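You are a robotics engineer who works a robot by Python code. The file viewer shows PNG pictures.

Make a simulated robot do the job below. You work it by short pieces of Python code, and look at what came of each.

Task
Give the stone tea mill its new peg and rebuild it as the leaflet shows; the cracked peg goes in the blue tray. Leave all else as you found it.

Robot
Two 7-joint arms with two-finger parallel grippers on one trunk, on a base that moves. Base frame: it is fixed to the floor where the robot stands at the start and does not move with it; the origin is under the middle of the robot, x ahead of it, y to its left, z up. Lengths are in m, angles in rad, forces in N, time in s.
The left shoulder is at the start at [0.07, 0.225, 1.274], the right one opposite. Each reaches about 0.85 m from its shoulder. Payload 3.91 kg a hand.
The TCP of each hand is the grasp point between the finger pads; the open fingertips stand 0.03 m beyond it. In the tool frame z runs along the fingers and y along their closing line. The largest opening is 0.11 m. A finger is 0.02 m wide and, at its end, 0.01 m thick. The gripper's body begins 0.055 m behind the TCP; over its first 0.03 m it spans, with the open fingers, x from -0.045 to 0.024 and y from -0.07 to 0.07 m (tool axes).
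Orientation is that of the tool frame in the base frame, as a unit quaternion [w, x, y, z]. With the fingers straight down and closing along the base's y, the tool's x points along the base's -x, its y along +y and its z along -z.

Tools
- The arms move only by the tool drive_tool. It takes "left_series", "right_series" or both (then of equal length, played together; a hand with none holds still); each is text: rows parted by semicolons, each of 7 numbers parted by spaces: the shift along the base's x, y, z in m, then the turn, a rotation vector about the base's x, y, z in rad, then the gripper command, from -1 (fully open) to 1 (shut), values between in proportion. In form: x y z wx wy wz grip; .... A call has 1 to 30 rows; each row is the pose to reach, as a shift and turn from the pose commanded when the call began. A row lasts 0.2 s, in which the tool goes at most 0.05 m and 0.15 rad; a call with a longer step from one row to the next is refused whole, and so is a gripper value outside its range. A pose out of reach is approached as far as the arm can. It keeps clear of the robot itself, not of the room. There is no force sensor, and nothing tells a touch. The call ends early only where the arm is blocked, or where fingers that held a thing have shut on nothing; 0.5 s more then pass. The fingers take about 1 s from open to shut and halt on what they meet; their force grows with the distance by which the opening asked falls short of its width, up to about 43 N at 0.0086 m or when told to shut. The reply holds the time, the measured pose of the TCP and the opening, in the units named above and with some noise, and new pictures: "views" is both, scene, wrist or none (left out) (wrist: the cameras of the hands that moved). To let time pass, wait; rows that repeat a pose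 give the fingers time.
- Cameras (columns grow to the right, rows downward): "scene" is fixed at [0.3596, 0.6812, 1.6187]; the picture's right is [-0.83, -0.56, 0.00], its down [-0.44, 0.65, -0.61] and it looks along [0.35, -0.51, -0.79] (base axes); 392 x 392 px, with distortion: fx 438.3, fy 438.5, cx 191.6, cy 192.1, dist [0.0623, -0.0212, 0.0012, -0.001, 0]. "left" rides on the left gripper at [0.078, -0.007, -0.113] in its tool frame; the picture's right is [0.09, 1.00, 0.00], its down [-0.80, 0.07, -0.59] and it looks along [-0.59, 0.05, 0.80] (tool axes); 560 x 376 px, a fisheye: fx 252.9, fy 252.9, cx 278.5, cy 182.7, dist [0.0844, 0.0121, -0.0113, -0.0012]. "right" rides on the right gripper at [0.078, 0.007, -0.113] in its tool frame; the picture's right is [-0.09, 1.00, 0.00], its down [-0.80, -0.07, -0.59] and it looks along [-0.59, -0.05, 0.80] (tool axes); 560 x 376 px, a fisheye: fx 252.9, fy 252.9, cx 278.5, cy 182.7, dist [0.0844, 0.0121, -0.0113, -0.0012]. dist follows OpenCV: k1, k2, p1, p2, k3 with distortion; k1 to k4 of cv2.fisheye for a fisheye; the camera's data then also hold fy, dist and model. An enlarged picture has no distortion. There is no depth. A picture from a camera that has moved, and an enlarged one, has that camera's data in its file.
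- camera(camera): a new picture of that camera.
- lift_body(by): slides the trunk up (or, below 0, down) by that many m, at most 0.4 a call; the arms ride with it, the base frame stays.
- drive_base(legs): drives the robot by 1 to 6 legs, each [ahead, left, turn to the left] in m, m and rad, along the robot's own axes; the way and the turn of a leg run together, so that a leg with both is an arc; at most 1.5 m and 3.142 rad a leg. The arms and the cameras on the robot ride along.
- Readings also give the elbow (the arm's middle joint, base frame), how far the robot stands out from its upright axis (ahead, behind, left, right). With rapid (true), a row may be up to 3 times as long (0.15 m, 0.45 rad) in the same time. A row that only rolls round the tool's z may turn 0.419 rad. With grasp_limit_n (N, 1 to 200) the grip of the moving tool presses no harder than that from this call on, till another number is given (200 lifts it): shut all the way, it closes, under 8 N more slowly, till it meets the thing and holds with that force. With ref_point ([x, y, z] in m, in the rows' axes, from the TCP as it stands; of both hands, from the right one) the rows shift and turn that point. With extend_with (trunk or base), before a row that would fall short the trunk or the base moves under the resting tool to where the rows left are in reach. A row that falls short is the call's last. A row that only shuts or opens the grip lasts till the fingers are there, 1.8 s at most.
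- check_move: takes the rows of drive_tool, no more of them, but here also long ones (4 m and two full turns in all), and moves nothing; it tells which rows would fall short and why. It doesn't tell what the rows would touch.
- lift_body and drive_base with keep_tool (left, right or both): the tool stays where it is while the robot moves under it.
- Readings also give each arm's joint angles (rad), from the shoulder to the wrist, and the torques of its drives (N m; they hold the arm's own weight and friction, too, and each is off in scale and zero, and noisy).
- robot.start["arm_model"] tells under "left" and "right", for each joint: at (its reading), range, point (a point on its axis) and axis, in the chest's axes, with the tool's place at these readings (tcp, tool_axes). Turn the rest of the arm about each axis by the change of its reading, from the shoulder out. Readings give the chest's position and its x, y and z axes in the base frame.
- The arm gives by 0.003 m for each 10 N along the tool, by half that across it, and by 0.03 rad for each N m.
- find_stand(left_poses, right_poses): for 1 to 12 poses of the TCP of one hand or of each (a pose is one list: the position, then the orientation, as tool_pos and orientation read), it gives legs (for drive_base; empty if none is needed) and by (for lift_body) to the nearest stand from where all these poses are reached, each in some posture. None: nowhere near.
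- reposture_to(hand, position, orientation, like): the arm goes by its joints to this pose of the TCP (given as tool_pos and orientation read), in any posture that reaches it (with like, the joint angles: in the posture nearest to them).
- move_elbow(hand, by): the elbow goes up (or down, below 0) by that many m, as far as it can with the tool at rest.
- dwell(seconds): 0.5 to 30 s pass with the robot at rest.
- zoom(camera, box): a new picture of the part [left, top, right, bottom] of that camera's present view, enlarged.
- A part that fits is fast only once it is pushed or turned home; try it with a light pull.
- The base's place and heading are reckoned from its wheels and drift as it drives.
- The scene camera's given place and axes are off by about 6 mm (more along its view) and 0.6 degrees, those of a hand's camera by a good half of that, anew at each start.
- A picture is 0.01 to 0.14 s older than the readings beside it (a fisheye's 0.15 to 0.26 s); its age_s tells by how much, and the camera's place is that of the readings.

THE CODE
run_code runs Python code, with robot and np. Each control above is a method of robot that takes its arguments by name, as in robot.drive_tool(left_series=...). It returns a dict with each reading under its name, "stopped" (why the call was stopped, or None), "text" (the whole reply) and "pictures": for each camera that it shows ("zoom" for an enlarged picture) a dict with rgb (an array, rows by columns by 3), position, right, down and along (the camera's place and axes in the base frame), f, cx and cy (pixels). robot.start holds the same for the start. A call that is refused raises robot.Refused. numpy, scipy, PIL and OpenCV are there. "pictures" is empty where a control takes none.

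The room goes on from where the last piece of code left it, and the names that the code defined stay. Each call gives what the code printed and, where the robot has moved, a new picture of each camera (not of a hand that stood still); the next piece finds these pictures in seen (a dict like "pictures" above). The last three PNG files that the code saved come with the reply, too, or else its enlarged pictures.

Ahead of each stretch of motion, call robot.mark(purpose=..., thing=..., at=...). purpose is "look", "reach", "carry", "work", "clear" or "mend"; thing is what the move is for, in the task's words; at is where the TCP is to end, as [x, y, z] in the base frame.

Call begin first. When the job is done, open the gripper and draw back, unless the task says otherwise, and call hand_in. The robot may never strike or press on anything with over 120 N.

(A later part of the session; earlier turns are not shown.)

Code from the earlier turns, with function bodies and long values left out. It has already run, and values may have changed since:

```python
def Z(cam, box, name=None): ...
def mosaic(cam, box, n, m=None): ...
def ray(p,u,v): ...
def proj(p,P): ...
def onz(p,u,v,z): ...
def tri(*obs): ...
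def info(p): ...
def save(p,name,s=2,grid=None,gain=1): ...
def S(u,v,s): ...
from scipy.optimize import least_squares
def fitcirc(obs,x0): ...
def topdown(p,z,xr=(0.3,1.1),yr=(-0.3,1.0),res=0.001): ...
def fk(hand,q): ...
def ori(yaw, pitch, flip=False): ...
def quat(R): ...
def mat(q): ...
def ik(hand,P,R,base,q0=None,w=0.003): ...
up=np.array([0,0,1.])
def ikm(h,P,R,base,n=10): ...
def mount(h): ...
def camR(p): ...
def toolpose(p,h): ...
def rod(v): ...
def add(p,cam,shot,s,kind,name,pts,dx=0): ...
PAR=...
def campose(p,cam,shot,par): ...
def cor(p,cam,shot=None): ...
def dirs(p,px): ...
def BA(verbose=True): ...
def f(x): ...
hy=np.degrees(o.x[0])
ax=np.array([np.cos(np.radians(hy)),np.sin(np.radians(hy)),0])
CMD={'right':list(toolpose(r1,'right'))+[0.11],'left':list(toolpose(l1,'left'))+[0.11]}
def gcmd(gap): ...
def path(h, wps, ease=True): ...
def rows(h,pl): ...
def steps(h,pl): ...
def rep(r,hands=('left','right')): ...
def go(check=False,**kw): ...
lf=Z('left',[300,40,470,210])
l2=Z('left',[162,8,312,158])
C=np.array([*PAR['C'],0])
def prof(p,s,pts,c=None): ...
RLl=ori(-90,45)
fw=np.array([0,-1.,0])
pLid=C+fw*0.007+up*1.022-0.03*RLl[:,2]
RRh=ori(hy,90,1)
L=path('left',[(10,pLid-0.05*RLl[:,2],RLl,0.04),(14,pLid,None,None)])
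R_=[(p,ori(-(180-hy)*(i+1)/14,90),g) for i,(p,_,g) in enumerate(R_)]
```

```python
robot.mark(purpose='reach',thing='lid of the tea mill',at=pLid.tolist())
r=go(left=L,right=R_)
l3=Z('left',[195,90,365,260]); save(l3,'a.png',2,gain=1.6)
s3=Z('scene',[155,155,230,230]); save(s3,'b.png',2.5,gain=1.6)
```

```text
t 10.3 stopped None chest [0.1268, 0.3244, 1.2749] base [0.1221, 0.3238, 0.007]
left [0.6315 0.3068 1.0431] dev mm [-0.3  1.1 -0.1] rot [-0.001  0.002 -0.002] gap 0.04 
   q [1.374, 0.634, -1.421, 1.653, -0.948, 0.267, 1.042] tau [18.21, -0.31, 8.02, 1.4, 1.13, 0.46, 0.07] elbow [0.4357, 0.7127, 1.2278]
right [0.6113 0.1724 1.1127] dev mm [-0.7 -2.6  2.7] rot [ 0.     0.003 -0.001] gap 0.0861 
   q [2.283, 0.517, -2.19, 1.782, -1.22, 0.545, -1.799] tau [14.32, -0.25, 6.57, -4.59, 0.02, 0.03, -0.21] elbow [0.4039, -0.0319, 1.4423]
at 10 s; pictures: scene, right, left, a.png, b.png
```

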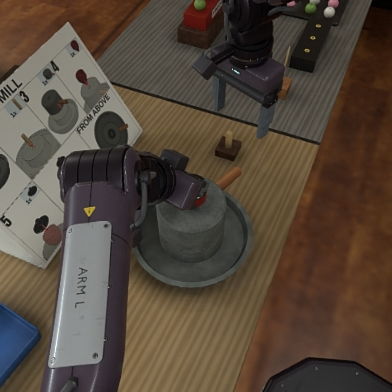

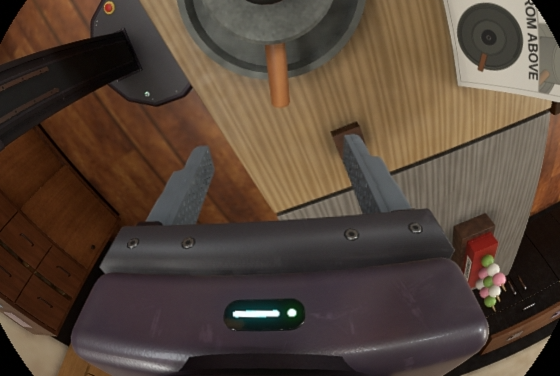

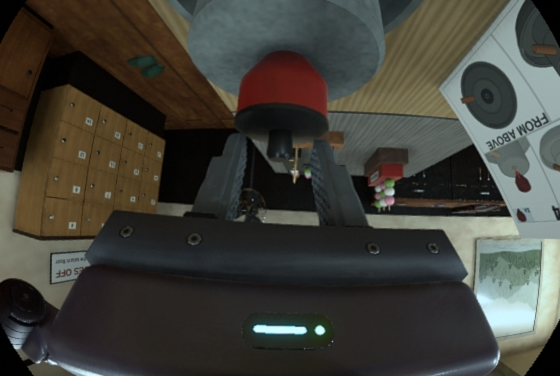

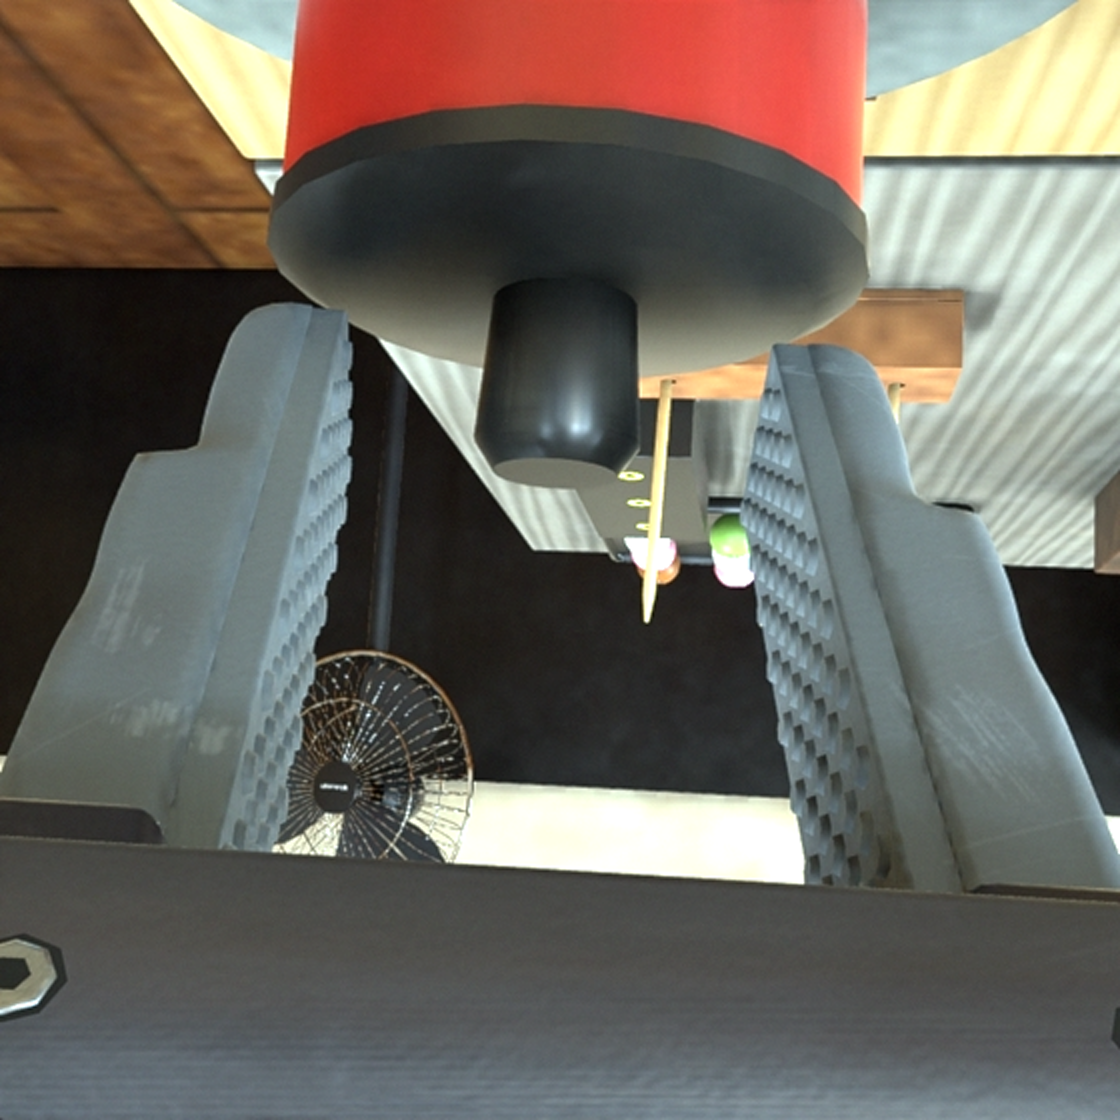

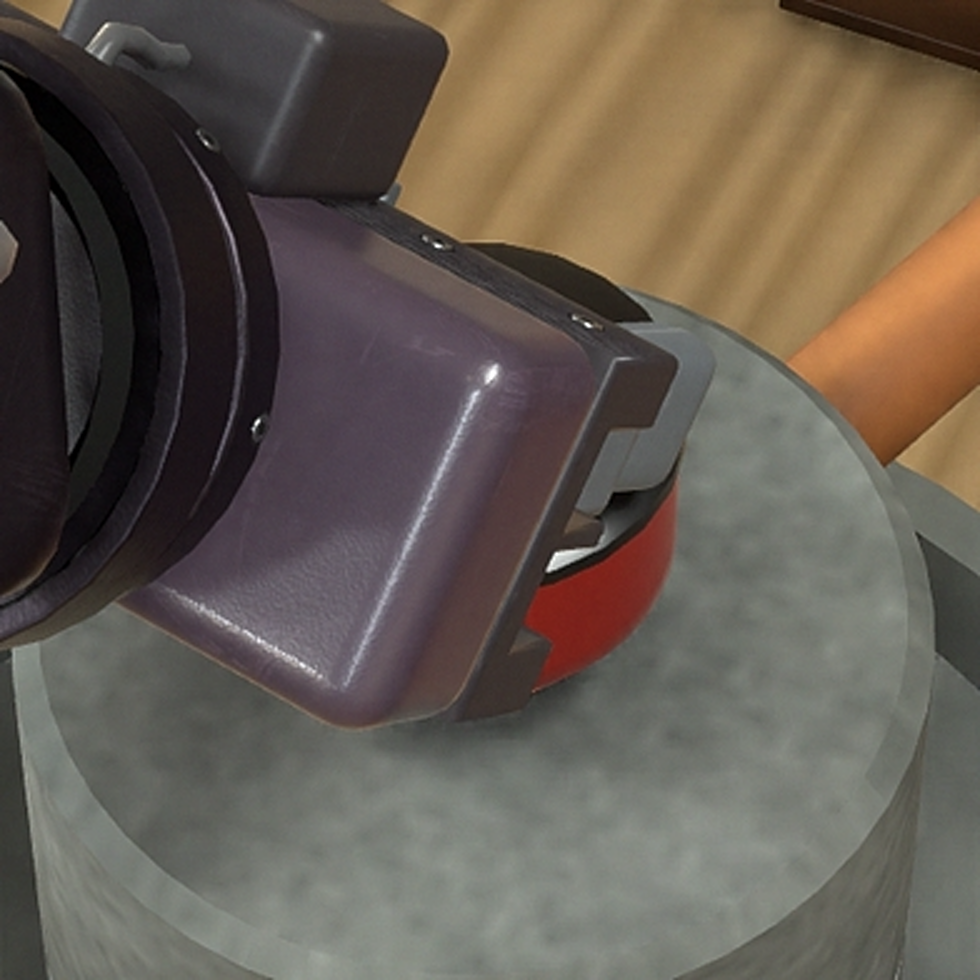

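```python
r3h=Z('right',[228,20,328,120]); r3=Z('right',[175,0,375,200])
l3m=Z('left',[220,40,345,165])
robot.mark(purpose='reach',thing='lid of the tea mill',at=pLid.tolist())
r=go(left=path('left',[(1,None,None,0.0)]),grasp_limit_n=16); lid_grip=r
robot.mark(purpose='carry',thing='lid of the tea mill',at=(pLid+up*0.012).tolist())
r=go(left=path('left',[(3,pLid+up*0.012,None,None)]))
l4=Z('left',[220,40,345,165]); save(l4,'a.png',2,gain=1.6); save(l3m,'b.png',2,gain=1.6); save(r3,'c.png',2.5,gain=1.4)
```

```text
t 13.0 stopped None chest [0.127, 0.3242, 1.2749] base [0.1221, 0.3238, 0.007]
left [0.6313 0.3063 1.0433] dev mm [-0.5  0.6  0.1] rot [-0.003  0.001 -0.001] gap 0.0142 
   q [1.372, 0.634, -1.417, 1.653, -0.948, 0.267, 1.042] tau [17.89, -0.35, 8.23, 1.57, 1.18, 0.33, 0.04] elbow [0.4357, 0.7127, 1.2278]
t 14.1 stopped None chest [0.1269, 0.3244, 1.2749] base [0.1221, 0.3238, 0.007]
left [0.6332 0.3048 1.0558] dev mm [ 1.4 -0.9  0.6] rot [-0.001  0.004  0.002] gap 0.0142 
   q [1.389, 0.634, -1.403, 1.656, -0.97, 0.278, 1.059] tau [18.42, -0.63, 8.22, 1.52, 1.16, 0.46, 0.01] elbow [0.4407, 0.7149, 1.2336]
at 14 s; pictures: scene, left, a.png, b.png, c.png
```

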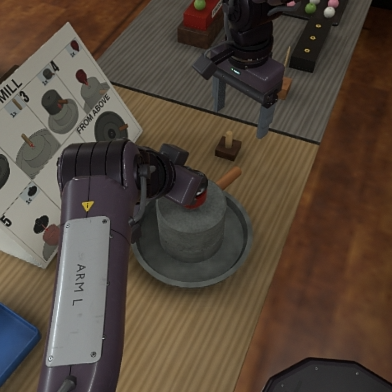

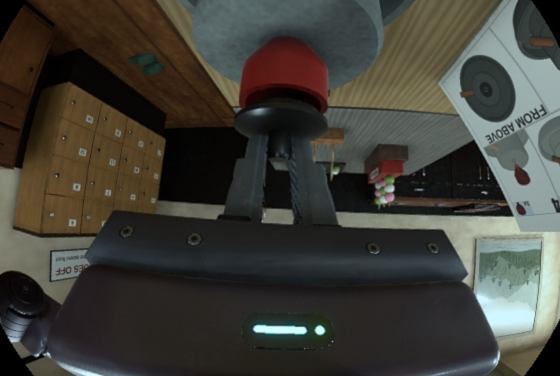

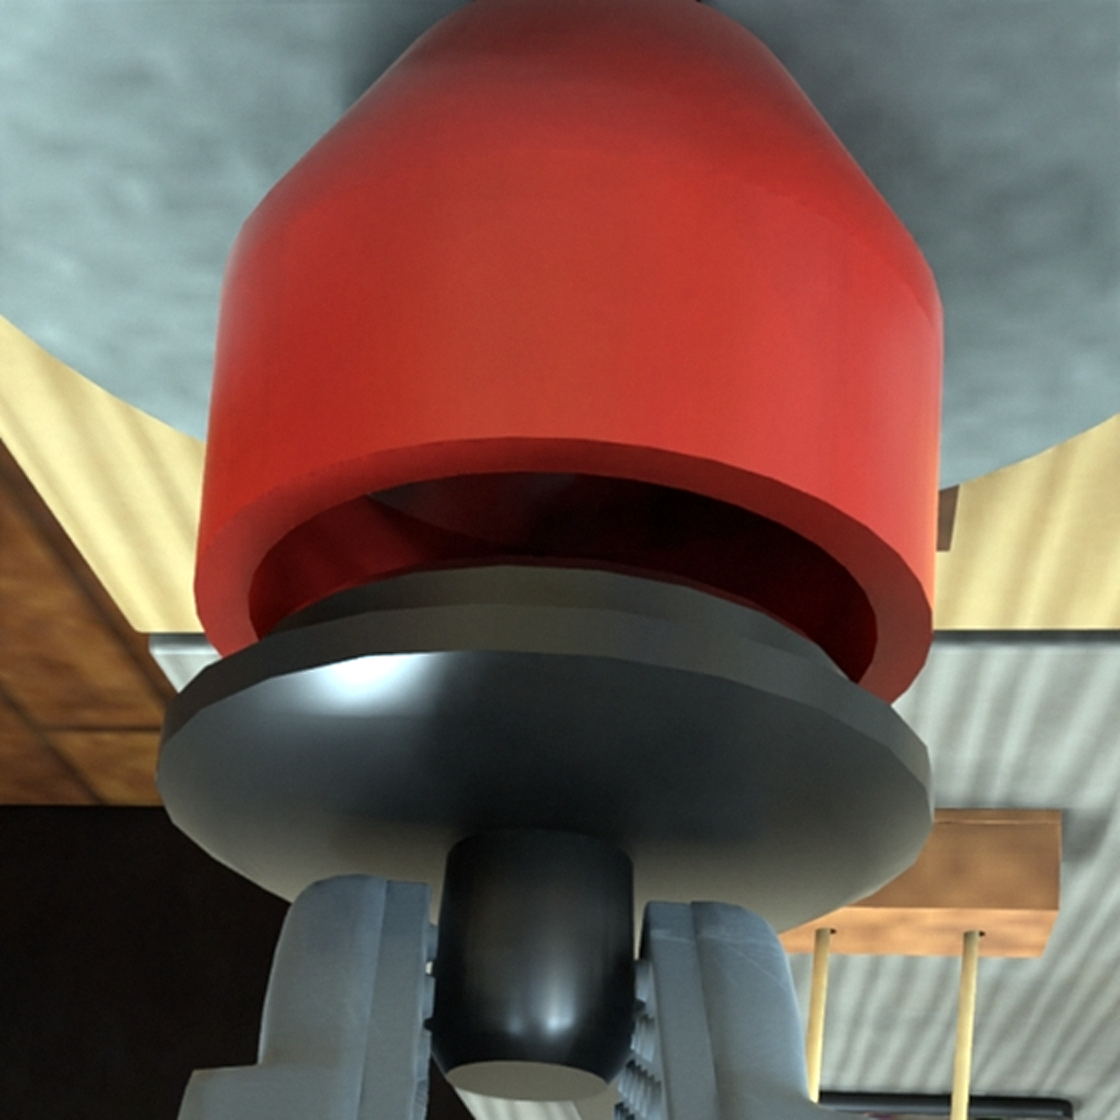

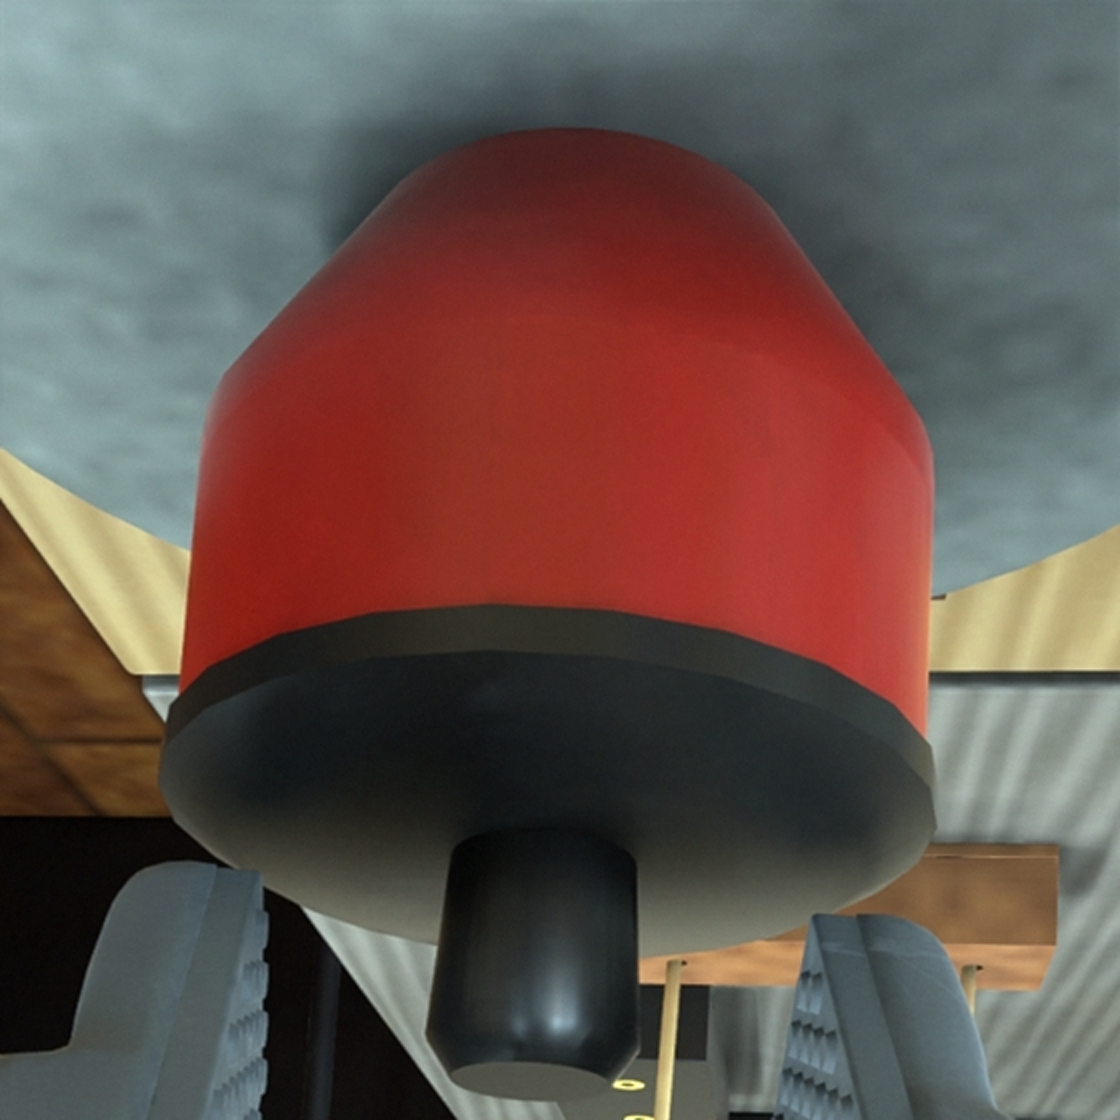

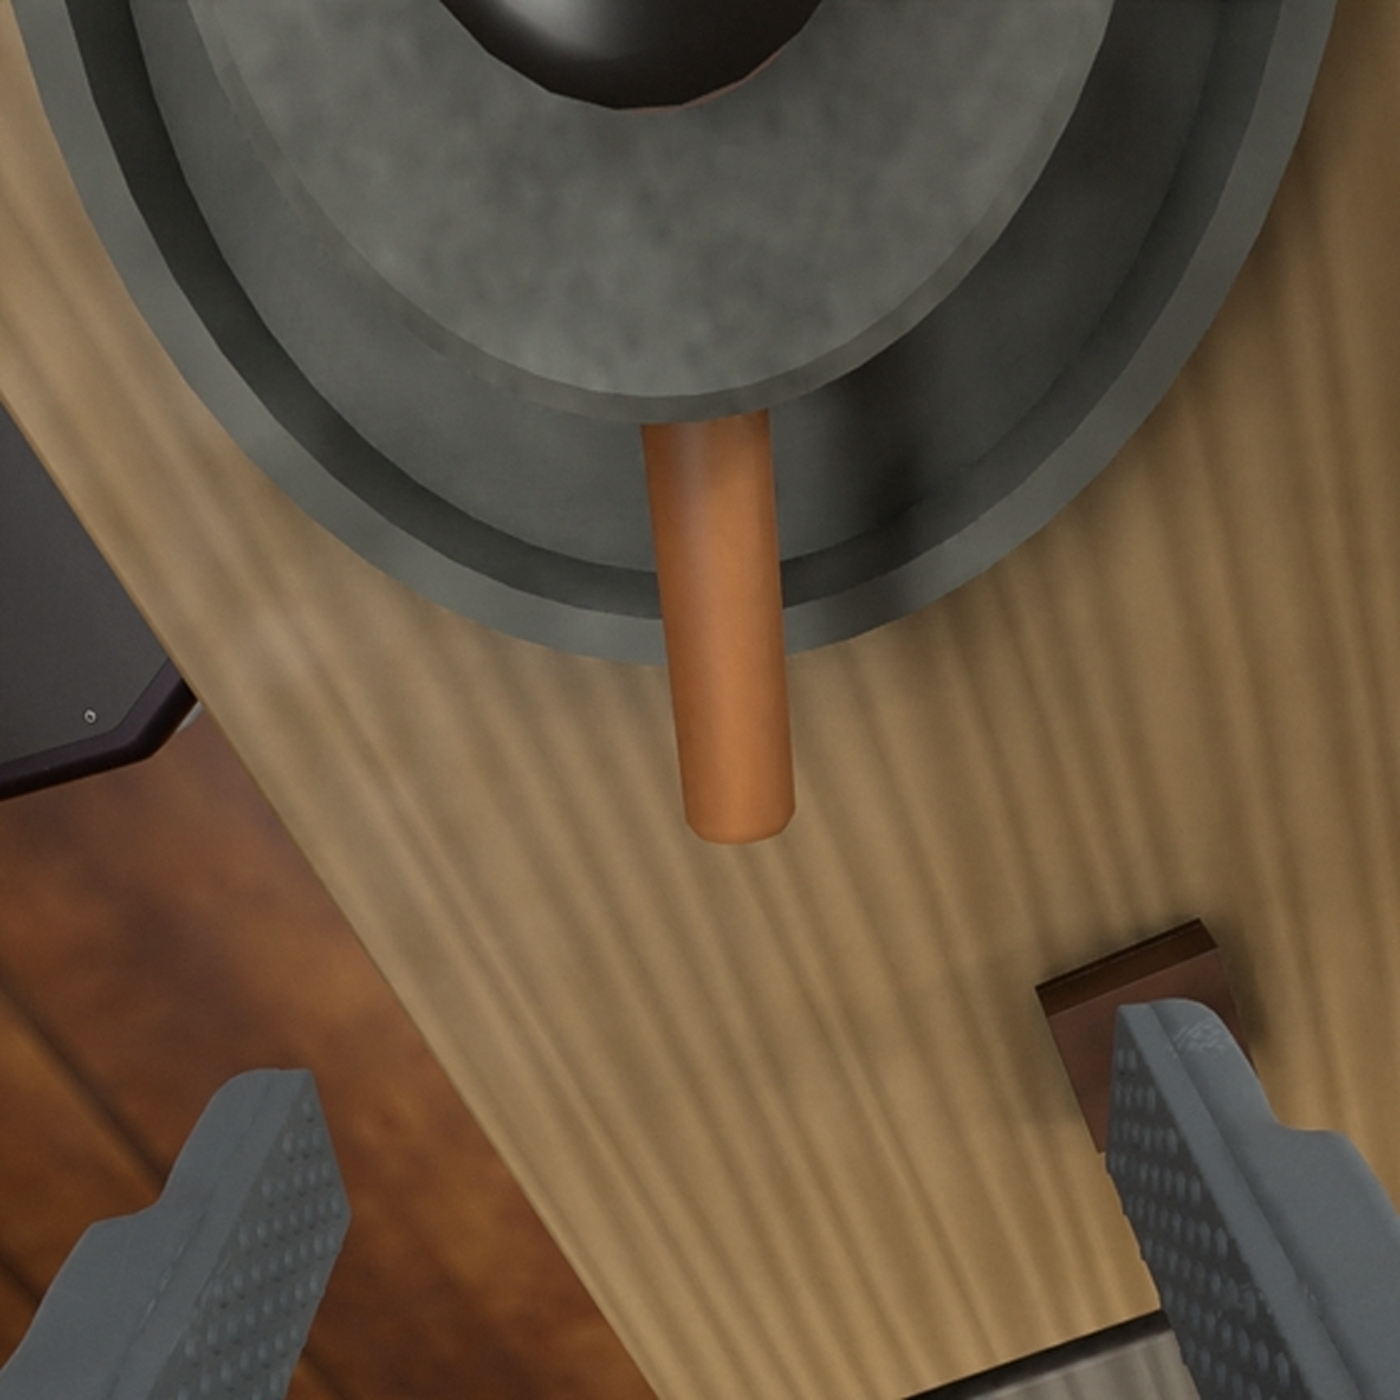

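```python
add(r3,'right','r3',2.5,'circ','rim',[(20,20),(85,210),(180,380),(310,520),(470,620),(640,667),(810,652),(940,600),(1070,508),(1190,365),(1280,200),(1332,25)])
add(r3,'right','r3',2.5,'circ','top',[(195,25),(480,378),(560,410),(700,421),(790,404),(880,353),(960,280)])
add(r3,'right','r3',2.5,'pt','B_',(1034,987)); add(r3,'right','r3',2.5,'pt','C_',(1200,918))
add(l3m,'left','l3',2,'pt','knob',(531,1081))
BA()
C=np.array([*PAR['C'],0])
l4c=cor(l4,'left'); tp=toolpose(l4,'left')[0]; dlt=tp-toolpose(l3m,'left')[0]; print(dlt)
def oncyl(p,u,v,c,rad,far=False):
    o,d=ray(p,u,v); a=d[:2]@d[:2]; w=(o-c)[:2]; b=w@d[:2]; D=b*b-a*(w@w-rad*rad); return o+d*(-b+(1 if far else -1)*np.sqrt(max(D,0)))/a
print('plug bottom',oncyl(l4c,*S(540,565,2),C+dlt,0.0225)-dlt,'lid lower edge',oncyl(l4c,*S(540,605,2),C+dlt,0.0293)-dlt,'rim',oncyl(l4c,*S(550,437,2),C,0.028))
prof(l4c,2,[(248,600),(877,635),(193,585),(934,625)])
```

```text
scene [-0.0017  0.0001  0.0109 -0.0123 -0.0045 -0.001 ] +- [0.0011 0.0012 0.0015 0.0013 0.0013 0.0019]
right [ 0.0009 -0.0005 -0.0017  0.0078  0.0018 -0.0004] +- [0.0003 0.0006 0.0007 0.0014 0.0014 0.0011]
left [ 0.     -0.0005  0.0053  0.0039 -0.0031  0.0025] +- [0.0003 0.0006 0.0007 0.0014 0.0014 0.001 ]
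odo [0.0032 0.0034 0.001 ] +- [0.0012 0.0018 0.0027]
C [0.6327 0.2916] +- [0.0004 0.0004]
fing [0.0097 0.0552 0.0283] +- [0.0001 0.0002 0.0009]
c_top [0.9616 0.0649] +- [0.0007 0.0001]
c_seam [0.8968 0.0653] +- [0.0008 0.0002]
c_bot [0.8503 0.0648] +- [0.0008 0.0002]
c_rim [0.866  0.1228] +- [0.0008 0.0002]
c_lid [1.0087 0.0293] +- [0.0008 0.0002]
p_knob [0.6327 0.2913 1.0294] +- [0.0004 0.0005 0.0007]
p_C_ [0.7236 0.0594 0.8192] +- [0.001  0.0015 0.0021]
p_A [0.6842 0.0019 0.8409] +- [0.0008 0.0011 0.0013]
p_B [0.6746 0.0506 0.8411] +- [0.0007 0.0009 0.0012]
p_C [0.7233 0.0597 0.8408] +- [0.0008 0.001  0.0013]
p_D [0.7329 0.0111 0.8407] +- [0.0009 0.0011 0.0014]
p_A_ [0.6842 0.0018 0.8192] +- [0.0008 0.0011 0.0014]
p_B_ [0.6745 0.0505 0.8199] +- [0.0007 0.0009 0.0012]
p_top [0.7039 0.0306 0.8839] +- [0.0008 0.001  0.0011]
n_r0 [-0.     -0.      0.0003  0.0006  0.0005 -0.    ] +- [0.0005 0.0005 0.0004 0.001  0.001  0.0011]
n_r1 [ 0.0003  0.0001  0.0008  0.0001 -0.0009  0.0007] +- [0.0004 0.0004 0.0004 0.001  0.001  0.001 ]
n_l1 [-0.0001  0.0001 -0.0001 -0.0008  0.0004 -0.    ] +- [0.0004 0.0005 0.0004 0.001  0.001  0.001 ]
n_l0 [ 0.      0.      0.0004 -0.0005 -0.0006  0.0001] +- [0.0005 0.0005 0.0005 0.0011 0.001  0.0011]
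n_l2 [ 0.0005 -0.0004 -0.0005  0.0012 -0.0003  0.0007] +- [0.0004 0.0004 0.0004 0.001  0.001  0.001 ]
n_r3 [ 0.     -0.0004 -0.0005  0.0005  0.0005 -0.    ] +- [0.0004 0.0004 0.0004 0.001  0.001  0.0011]
n_l3 [-0.0011  0.     -0.0002  0.0002  0.0002 -0.0009] +- [0.0004 0.0005 0.0004 0.0012 0.0012 0.0012]
s circ top [-2.4 -0.9  1.9  0.7 -0.1  0.4  0.4 -1.2  0.   0.1  0.6  3.2 -1.7]
s circ rim [ 0.3 -2.7 -1.2  3.1 -0.2]
l0 circ rim [-0.6  1.3  1.2 -3.2 -3.   1.1]
l2 circ top [-0.1  0.5  0.5  0.8  0.8 -0.1 -0.6 -0.4  0.2  1.7  2.5  0.9]
l2 circ rim [-1.  -0.   1.2  0.7 -0.6 -1.4 -0.1  0.   1.3  2.6 -0.5  0.8 -0.4 -0.6]
x [-1.4  0.6 -0.8]
rms 0.8050095351739035
[-0.0009 -0.0008  0.0117]
plug bottom [0.6313 0.3141 1.0009] lid lower edge [0.6312 0.3209 1.0071] rim [0.6303 0.3195 1.0073]
(248, 600) r -0.0233 z 1.0074
(877, 635) r 0.0241 z 1.0070
(193, 585) r -0.0274 z 1.0072
(934, 625) r 0.0283 z 1.0067
at 14 s; pictures: none, as the robot has not moved
```

```python
ZT=0.8195
LIDP=np.array([0.735,0.49,0]); Q=rod([0,0,np.radians(20)])
pLidT=LIDP+Q@(pLid-C)+up*(ZT-1.001); RLlT=Q@RLl
L=path('left',[(2,pLid+[0.003,0.008,0.03],None,None),(7,[0.69,0.44,1.03],rod([0,0,np.radians(13)])@RLl,None),(12,pLidT+up*0.03,RLlT,None),(16,pLidT,None,None)])
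pHop=C+up*1.009
R_=path('right',[(3,[0.614,0.185,1.108],None,None),(10,C+up*1.065,None,0.08),(16,pHop,None,None)])
print(steps('left',L),steps('right',R_))
robot.mark(purpose='carry',thing='lid of the tea mill',at=pLidT.tolist())
r=go(left=L,right=R_)
l5=Z('left',[220,40,345,165]); save(l5,'a.png',2,gain=1.3)
r5=Z('right',[190,90,370,270]); save(r5,'b.png',2,gain=1.5)
s5=Z('scene',[150,160,235,245]); save(s5,'c.png',2.5,gain=1.5)
```

```text
(np.float64(0.039073229310006105), 0.05953667144403052) (np.float64(0.022901284530299958), 0.0)
t 18.3 stopped None chest [0.1283, 0.3253, 1.2731] base [0.1221, 0.3238, 0.007]
left [0.7289 0.5037 0.862 ] dev mm [-0.4  0.8  0.3] rot [-0.007 -0.002 -0.002] gap 0.0142 
   q [1.1, 0.749, -1.492, 1.134, -0.689, 0.414, 0.73] tau [16.05, 2.02, 5.19, 1.79, 0.28, 0.14, 0.03] elbow [0.3974, 0.7405, 1.1674]
right [0.6331 0.2897 1.0113] dev mm [ 0.4 -1.9  2.3] rot [-0.001  0.002  0.002] gap 0.08 
   q [2.0, 0.166, -2.166, 1.536, -1.065, 0.438, -1.616] tau [17.54, 3.25, 6.73, -3.64, -0.07, 0.13, -0.2] elbow [0.4692, 0.0676, 1.3853]
at 18 s; pictures: scene, right, left, a.png, b.png, c.png
```

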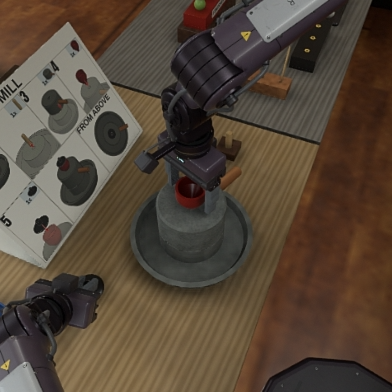

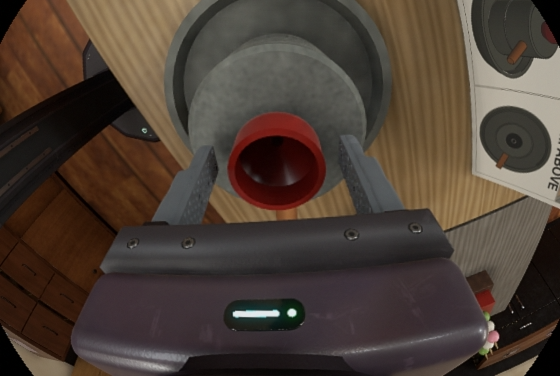

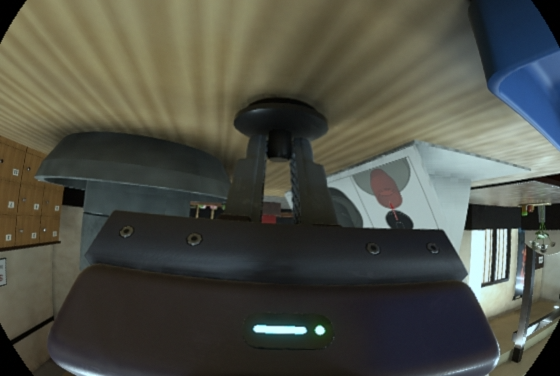

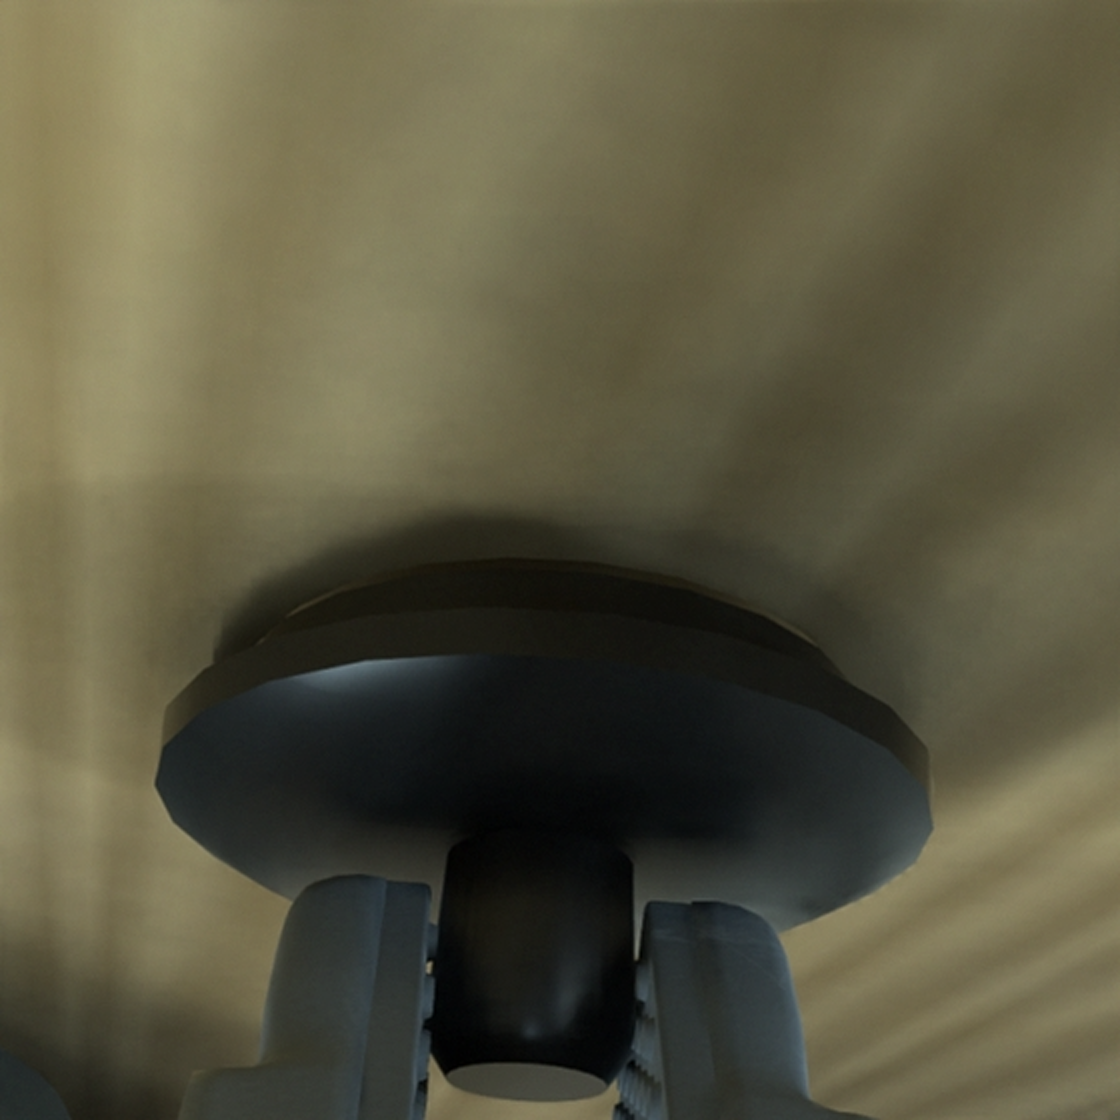

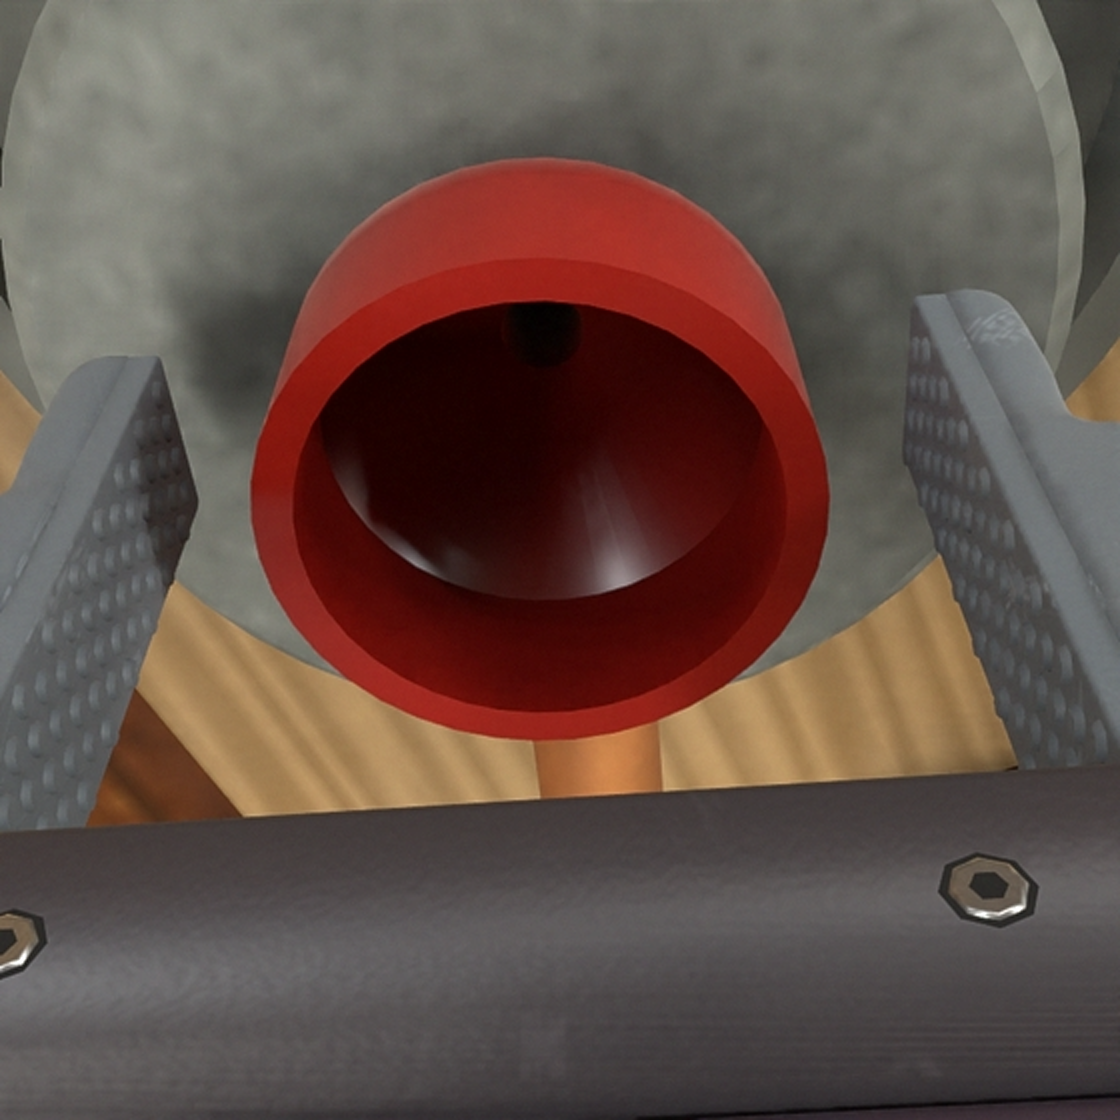

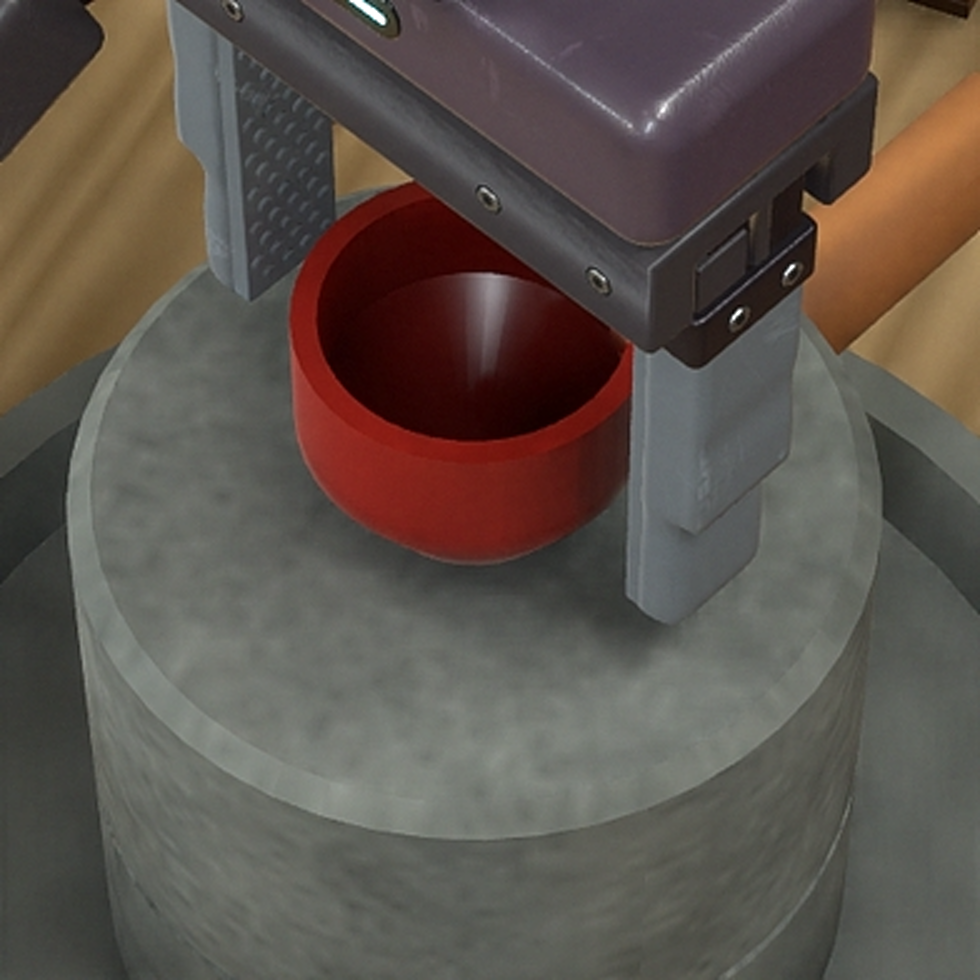

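```python
CMD['right'][0]=CMD['right'][0]+np.array([0,-0.0022,0.0024])
def intool(p,h):
    t,R=mount(h); c=PAR[h]; t=t+R@c[:3]; R=R@rod(c[3:]); q=dict(p); q.update(position=t,right=R[:,0],down=R[:,1],along=R[:,2]); return q
def circ1(p,s,pts,x0,rad=None,z=None):
    def f(x):
        zz=x[2] if z is None else z; rr=rad if z is None else x[2]
        return [np.linalg.norm(onz(p,*S(u,v,s),zz)[:2]-x[:2])-rr for u,v in pts]
    o=least_squares(f,x0,x_scale=.001); return o.x,np.abs(o.fun).max().round(5)
hr=[(250,500),(275,400),(340,322),(440,272),(540,259),(650,276),(745,330),(808,410),(830,500),(800,615),(720,695),(620,733),(540,740),(420,722),(320,660),(268,585)]
print(circ1(intool(r5,'right'),2,hr,[0,0,0],rad=0.0279))
print(circ1(cor(r5,'right'),2,hr,[.63,.29,1.0],rad=0.0279), toolpose(r5,'right')[0])
```

```text
(array([0.0005, 0.0003, 0.0033]), np.float64(0.00046))
(array([0.6328, 0.292 , 1.0072]), np.float64(0.00044)) [0.6324 0.2916 1.0104]
at 18 s; pictures: none, as the robot has not moved
```

```python
robot.mark(purpose='reach',thing='hopper of the tea mill',at=CMD['right'][0].tolist())
r=go(left=path('left',[(1,None,None,0.04)]),right=path('right',[(1,None,None,0.0)]),grasp_limit_n=16); hop_grip=r
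pHop=CMD['right'][0].copy()
l6=Z('left',[220,40,345,165]); r6=Z('right',[190,90,370,270])
ZH=0.936; RV=ori(hy-180,45); gV=0.102; dV=np.sqrt(0.065**2-(gV/2)**2)
pV=C+ax*dV+up*ZH-RV@np.array([-0.0097,0,0.0285])
L=path('left',[(3,pLidT-0.02*RLlT[:,2]+up*0.025,None,0.045),(10,pV-0.095*RV[:,2],RV,0.11)])
R_=path('right',[(2,None,None,None),(10,pHop+up*0.045,None,None)])
print(steps('left',L))
robot.mark(purpose='carry',thing='hopper of the tea mill',at=(pHop+up*0.045).tolist())
r=go(left=L,right=R_)
l7=Z('left',[215,110,345,240]); save(l7,'a.png',2,gain=1.5)
r7=Z('right',[190,90,370,270]); save(r7,'b.png',2,gain=1.5)
save(l6,'c.png',2,gain=1.5)
```

```text
t 21.8 stopped None chest [0.1288, 0.3256, 1.273] base [0.1221, 0.3238, 0.007]
left [0.7305 0.5029 0.861 ] dev mm [ 1.2  0.  -0.7] rot [ 0.001  0.005 -0.003] gap 0.0398 
   q [1.101, 0.744, -1.496, 1.131, -0.695, 0.41, 0.731] tau [17.42, 2.46, 6.95, 2.43, 0.83, 0.47, 0.08] elbow [0.3988, 0.7394, 1.1708]
right [0.6329 0.2896 1.0115] dev mm [0.2 0.2 0.1] rot [-0.    -0.003  0.003] gap 0.0558 
   q [2.002, 0.171, -2.164, 1.545, -1.063, 0.429, -1.613] tau [18.03, 2.66, 7.03, -3.85, -0.09, -0.32, -0.11] elbow [0.4693, 0.0646, 1.3869]
(np.float64(0.032057767830301835), 0.10993992436363903)
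t 24.9 stopped None chest [0.1275, 0.3257, 1.2741] base [0.1221, 0.3238, 0.007]
left [0.6541 0.4257 1.0169] dev mm [-1.   1.5  0.4] rot [-0.002  0.001  0.002] gap 0.1096 
   q [1.428, 0.763, -1.524, 1.447, -1.08, 0.578, 0.614] tau [18.01, 0.5, 7.81, 1.22, 0.71, 0.62, 0.03] elbow [0.4178, 0.7459, 1.2418]
right [0.6327 0.2898 1.0554] dev mm [-0.   0.4 -1. ] rot [-0.008  0.001  0.002] gap 0.0558 
   q [2.082, 0.18, -2.129, 1.548, -1.129, 0.51, -1.632] tau [16.61, 3.37, 6.73, -3.9, 0.02, -0.05, -0.22] elbow [0.4566, 0.0622, 1.4117]
at 25 s; pictures: scene, right, left, a.png, b.png, c.png
```

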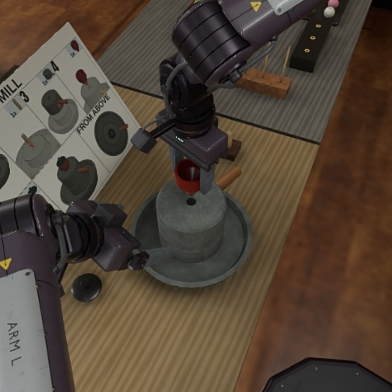

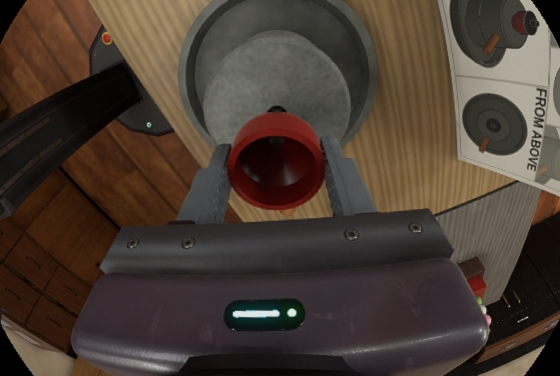

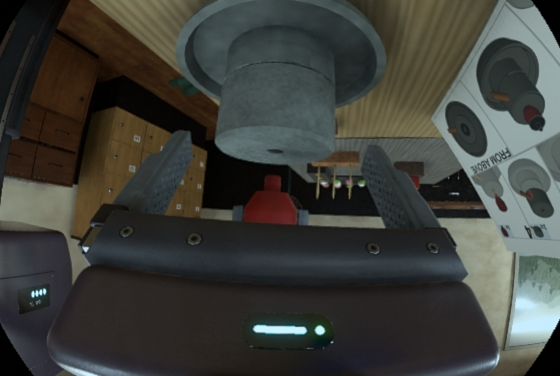

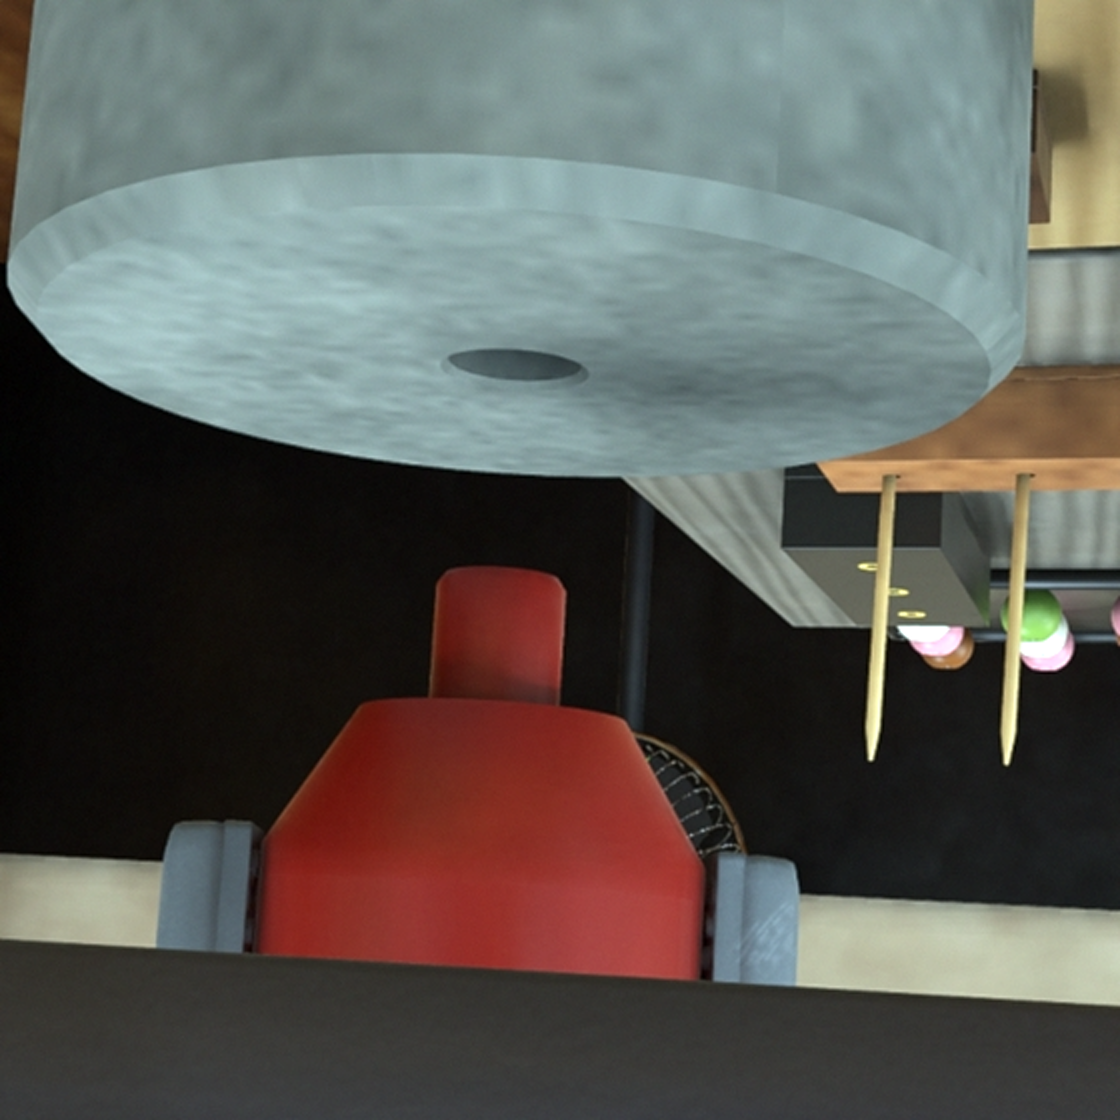

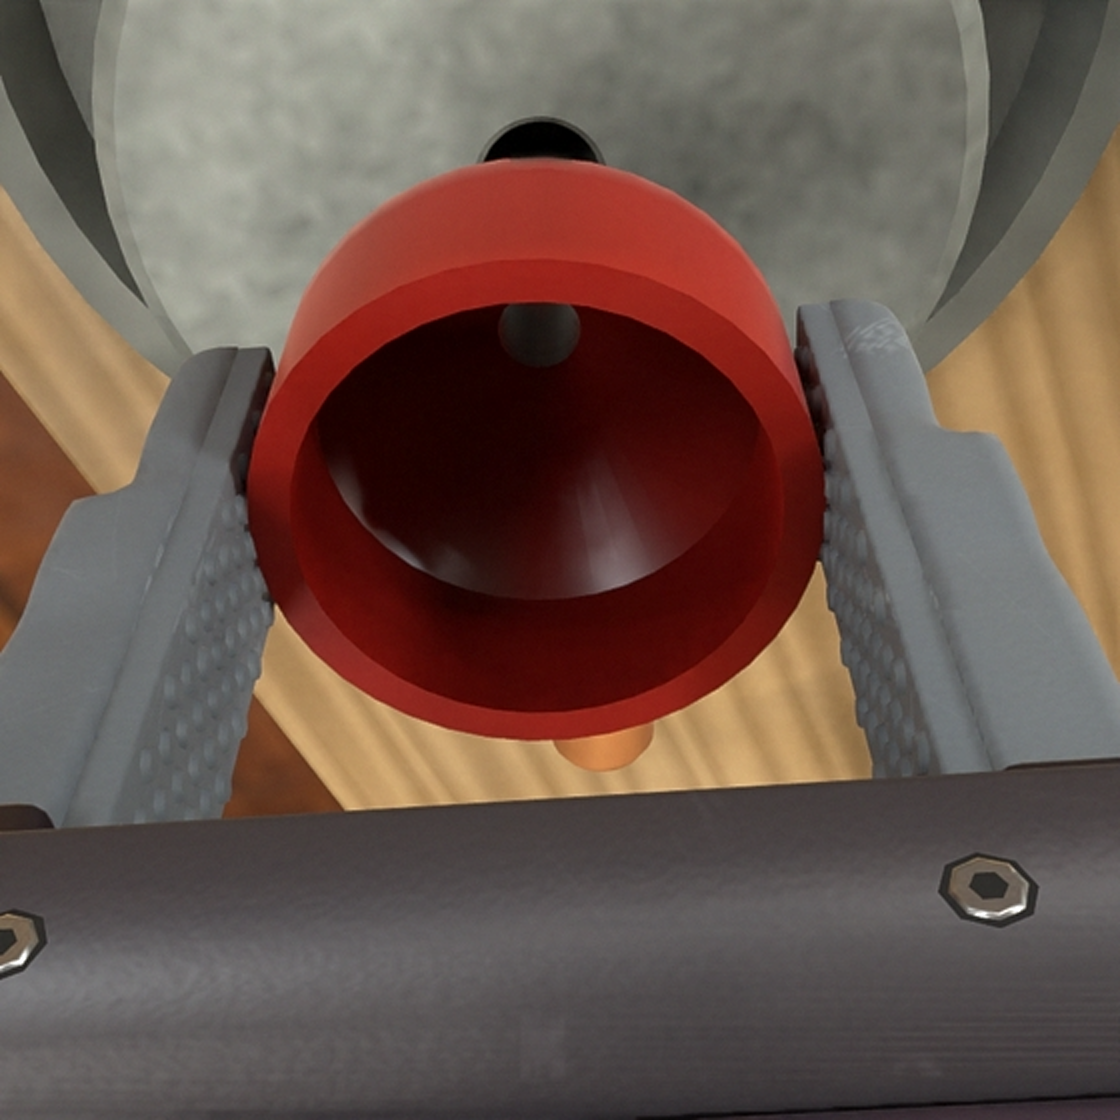

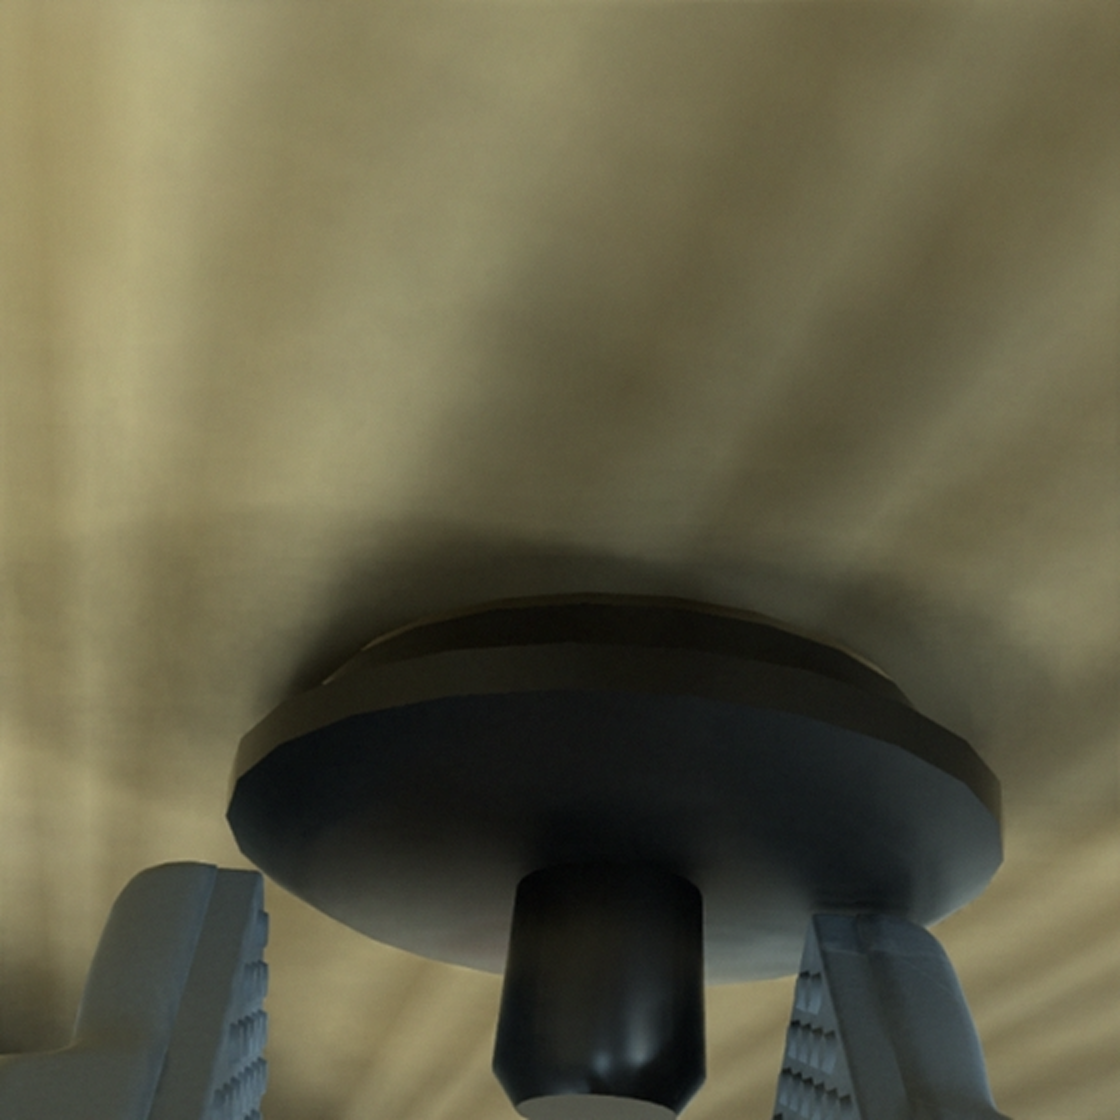

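```python
l7c=cor(l7,'left'); tp=toolpose(r7,'right')[0]; print(tp)
prof(l7c,2,[(446,571),(558,576),(435,585),(567,590),(429,695),(561,703),(360,707),(626,720),(262,845),(704,866),(447,361),(582,368),(441,365),(589,374),(240,821),(730,853)])
sl=Z('scene',[62,263,112,313]); save(sl,'a.png',2.5,gain=1.8)
l7b=Z('left',[170,0,390,220]); save(l7b,'b.png',2.5,gain=1.6)
r7b=Z('right',[170,0,390,220]); save(r7b,'c.png',2.5,gain=1.6)
```

```text
[0.6311 0.2901 1.0564]
(446, 571) r -0.0068 z 0.9920
(558, 576) r 0.0076 z 0.9917
(435, 585) r -0.0081 z 0.9939
(567, 590) r 0.0089 z 0.9935
(429, 695) r -0.0079 z 1.0082
(561, 703) r 0.0090 z 1.0081
(360, 707) r -0.0165 z 1.0104
(626, 720) r 0.0174 z 1.0099
(262, 845) r -0.0273 z 1.0286
(704, 866) r 0.0281 z 1.0278
(447, 361) r -0.0085 z 0.9643
(582, 368) r 0.0091 z 0.9640
(441, 365) r -0.0093 z 0.9649
(589, 374) r 0.0101 z 0.9647
(240, 821) r -0.0303 z 1.0258
(730, 853) r 0.0313 z 1.0260
at 25 s; pictures: a.png, b.png, c.png
```

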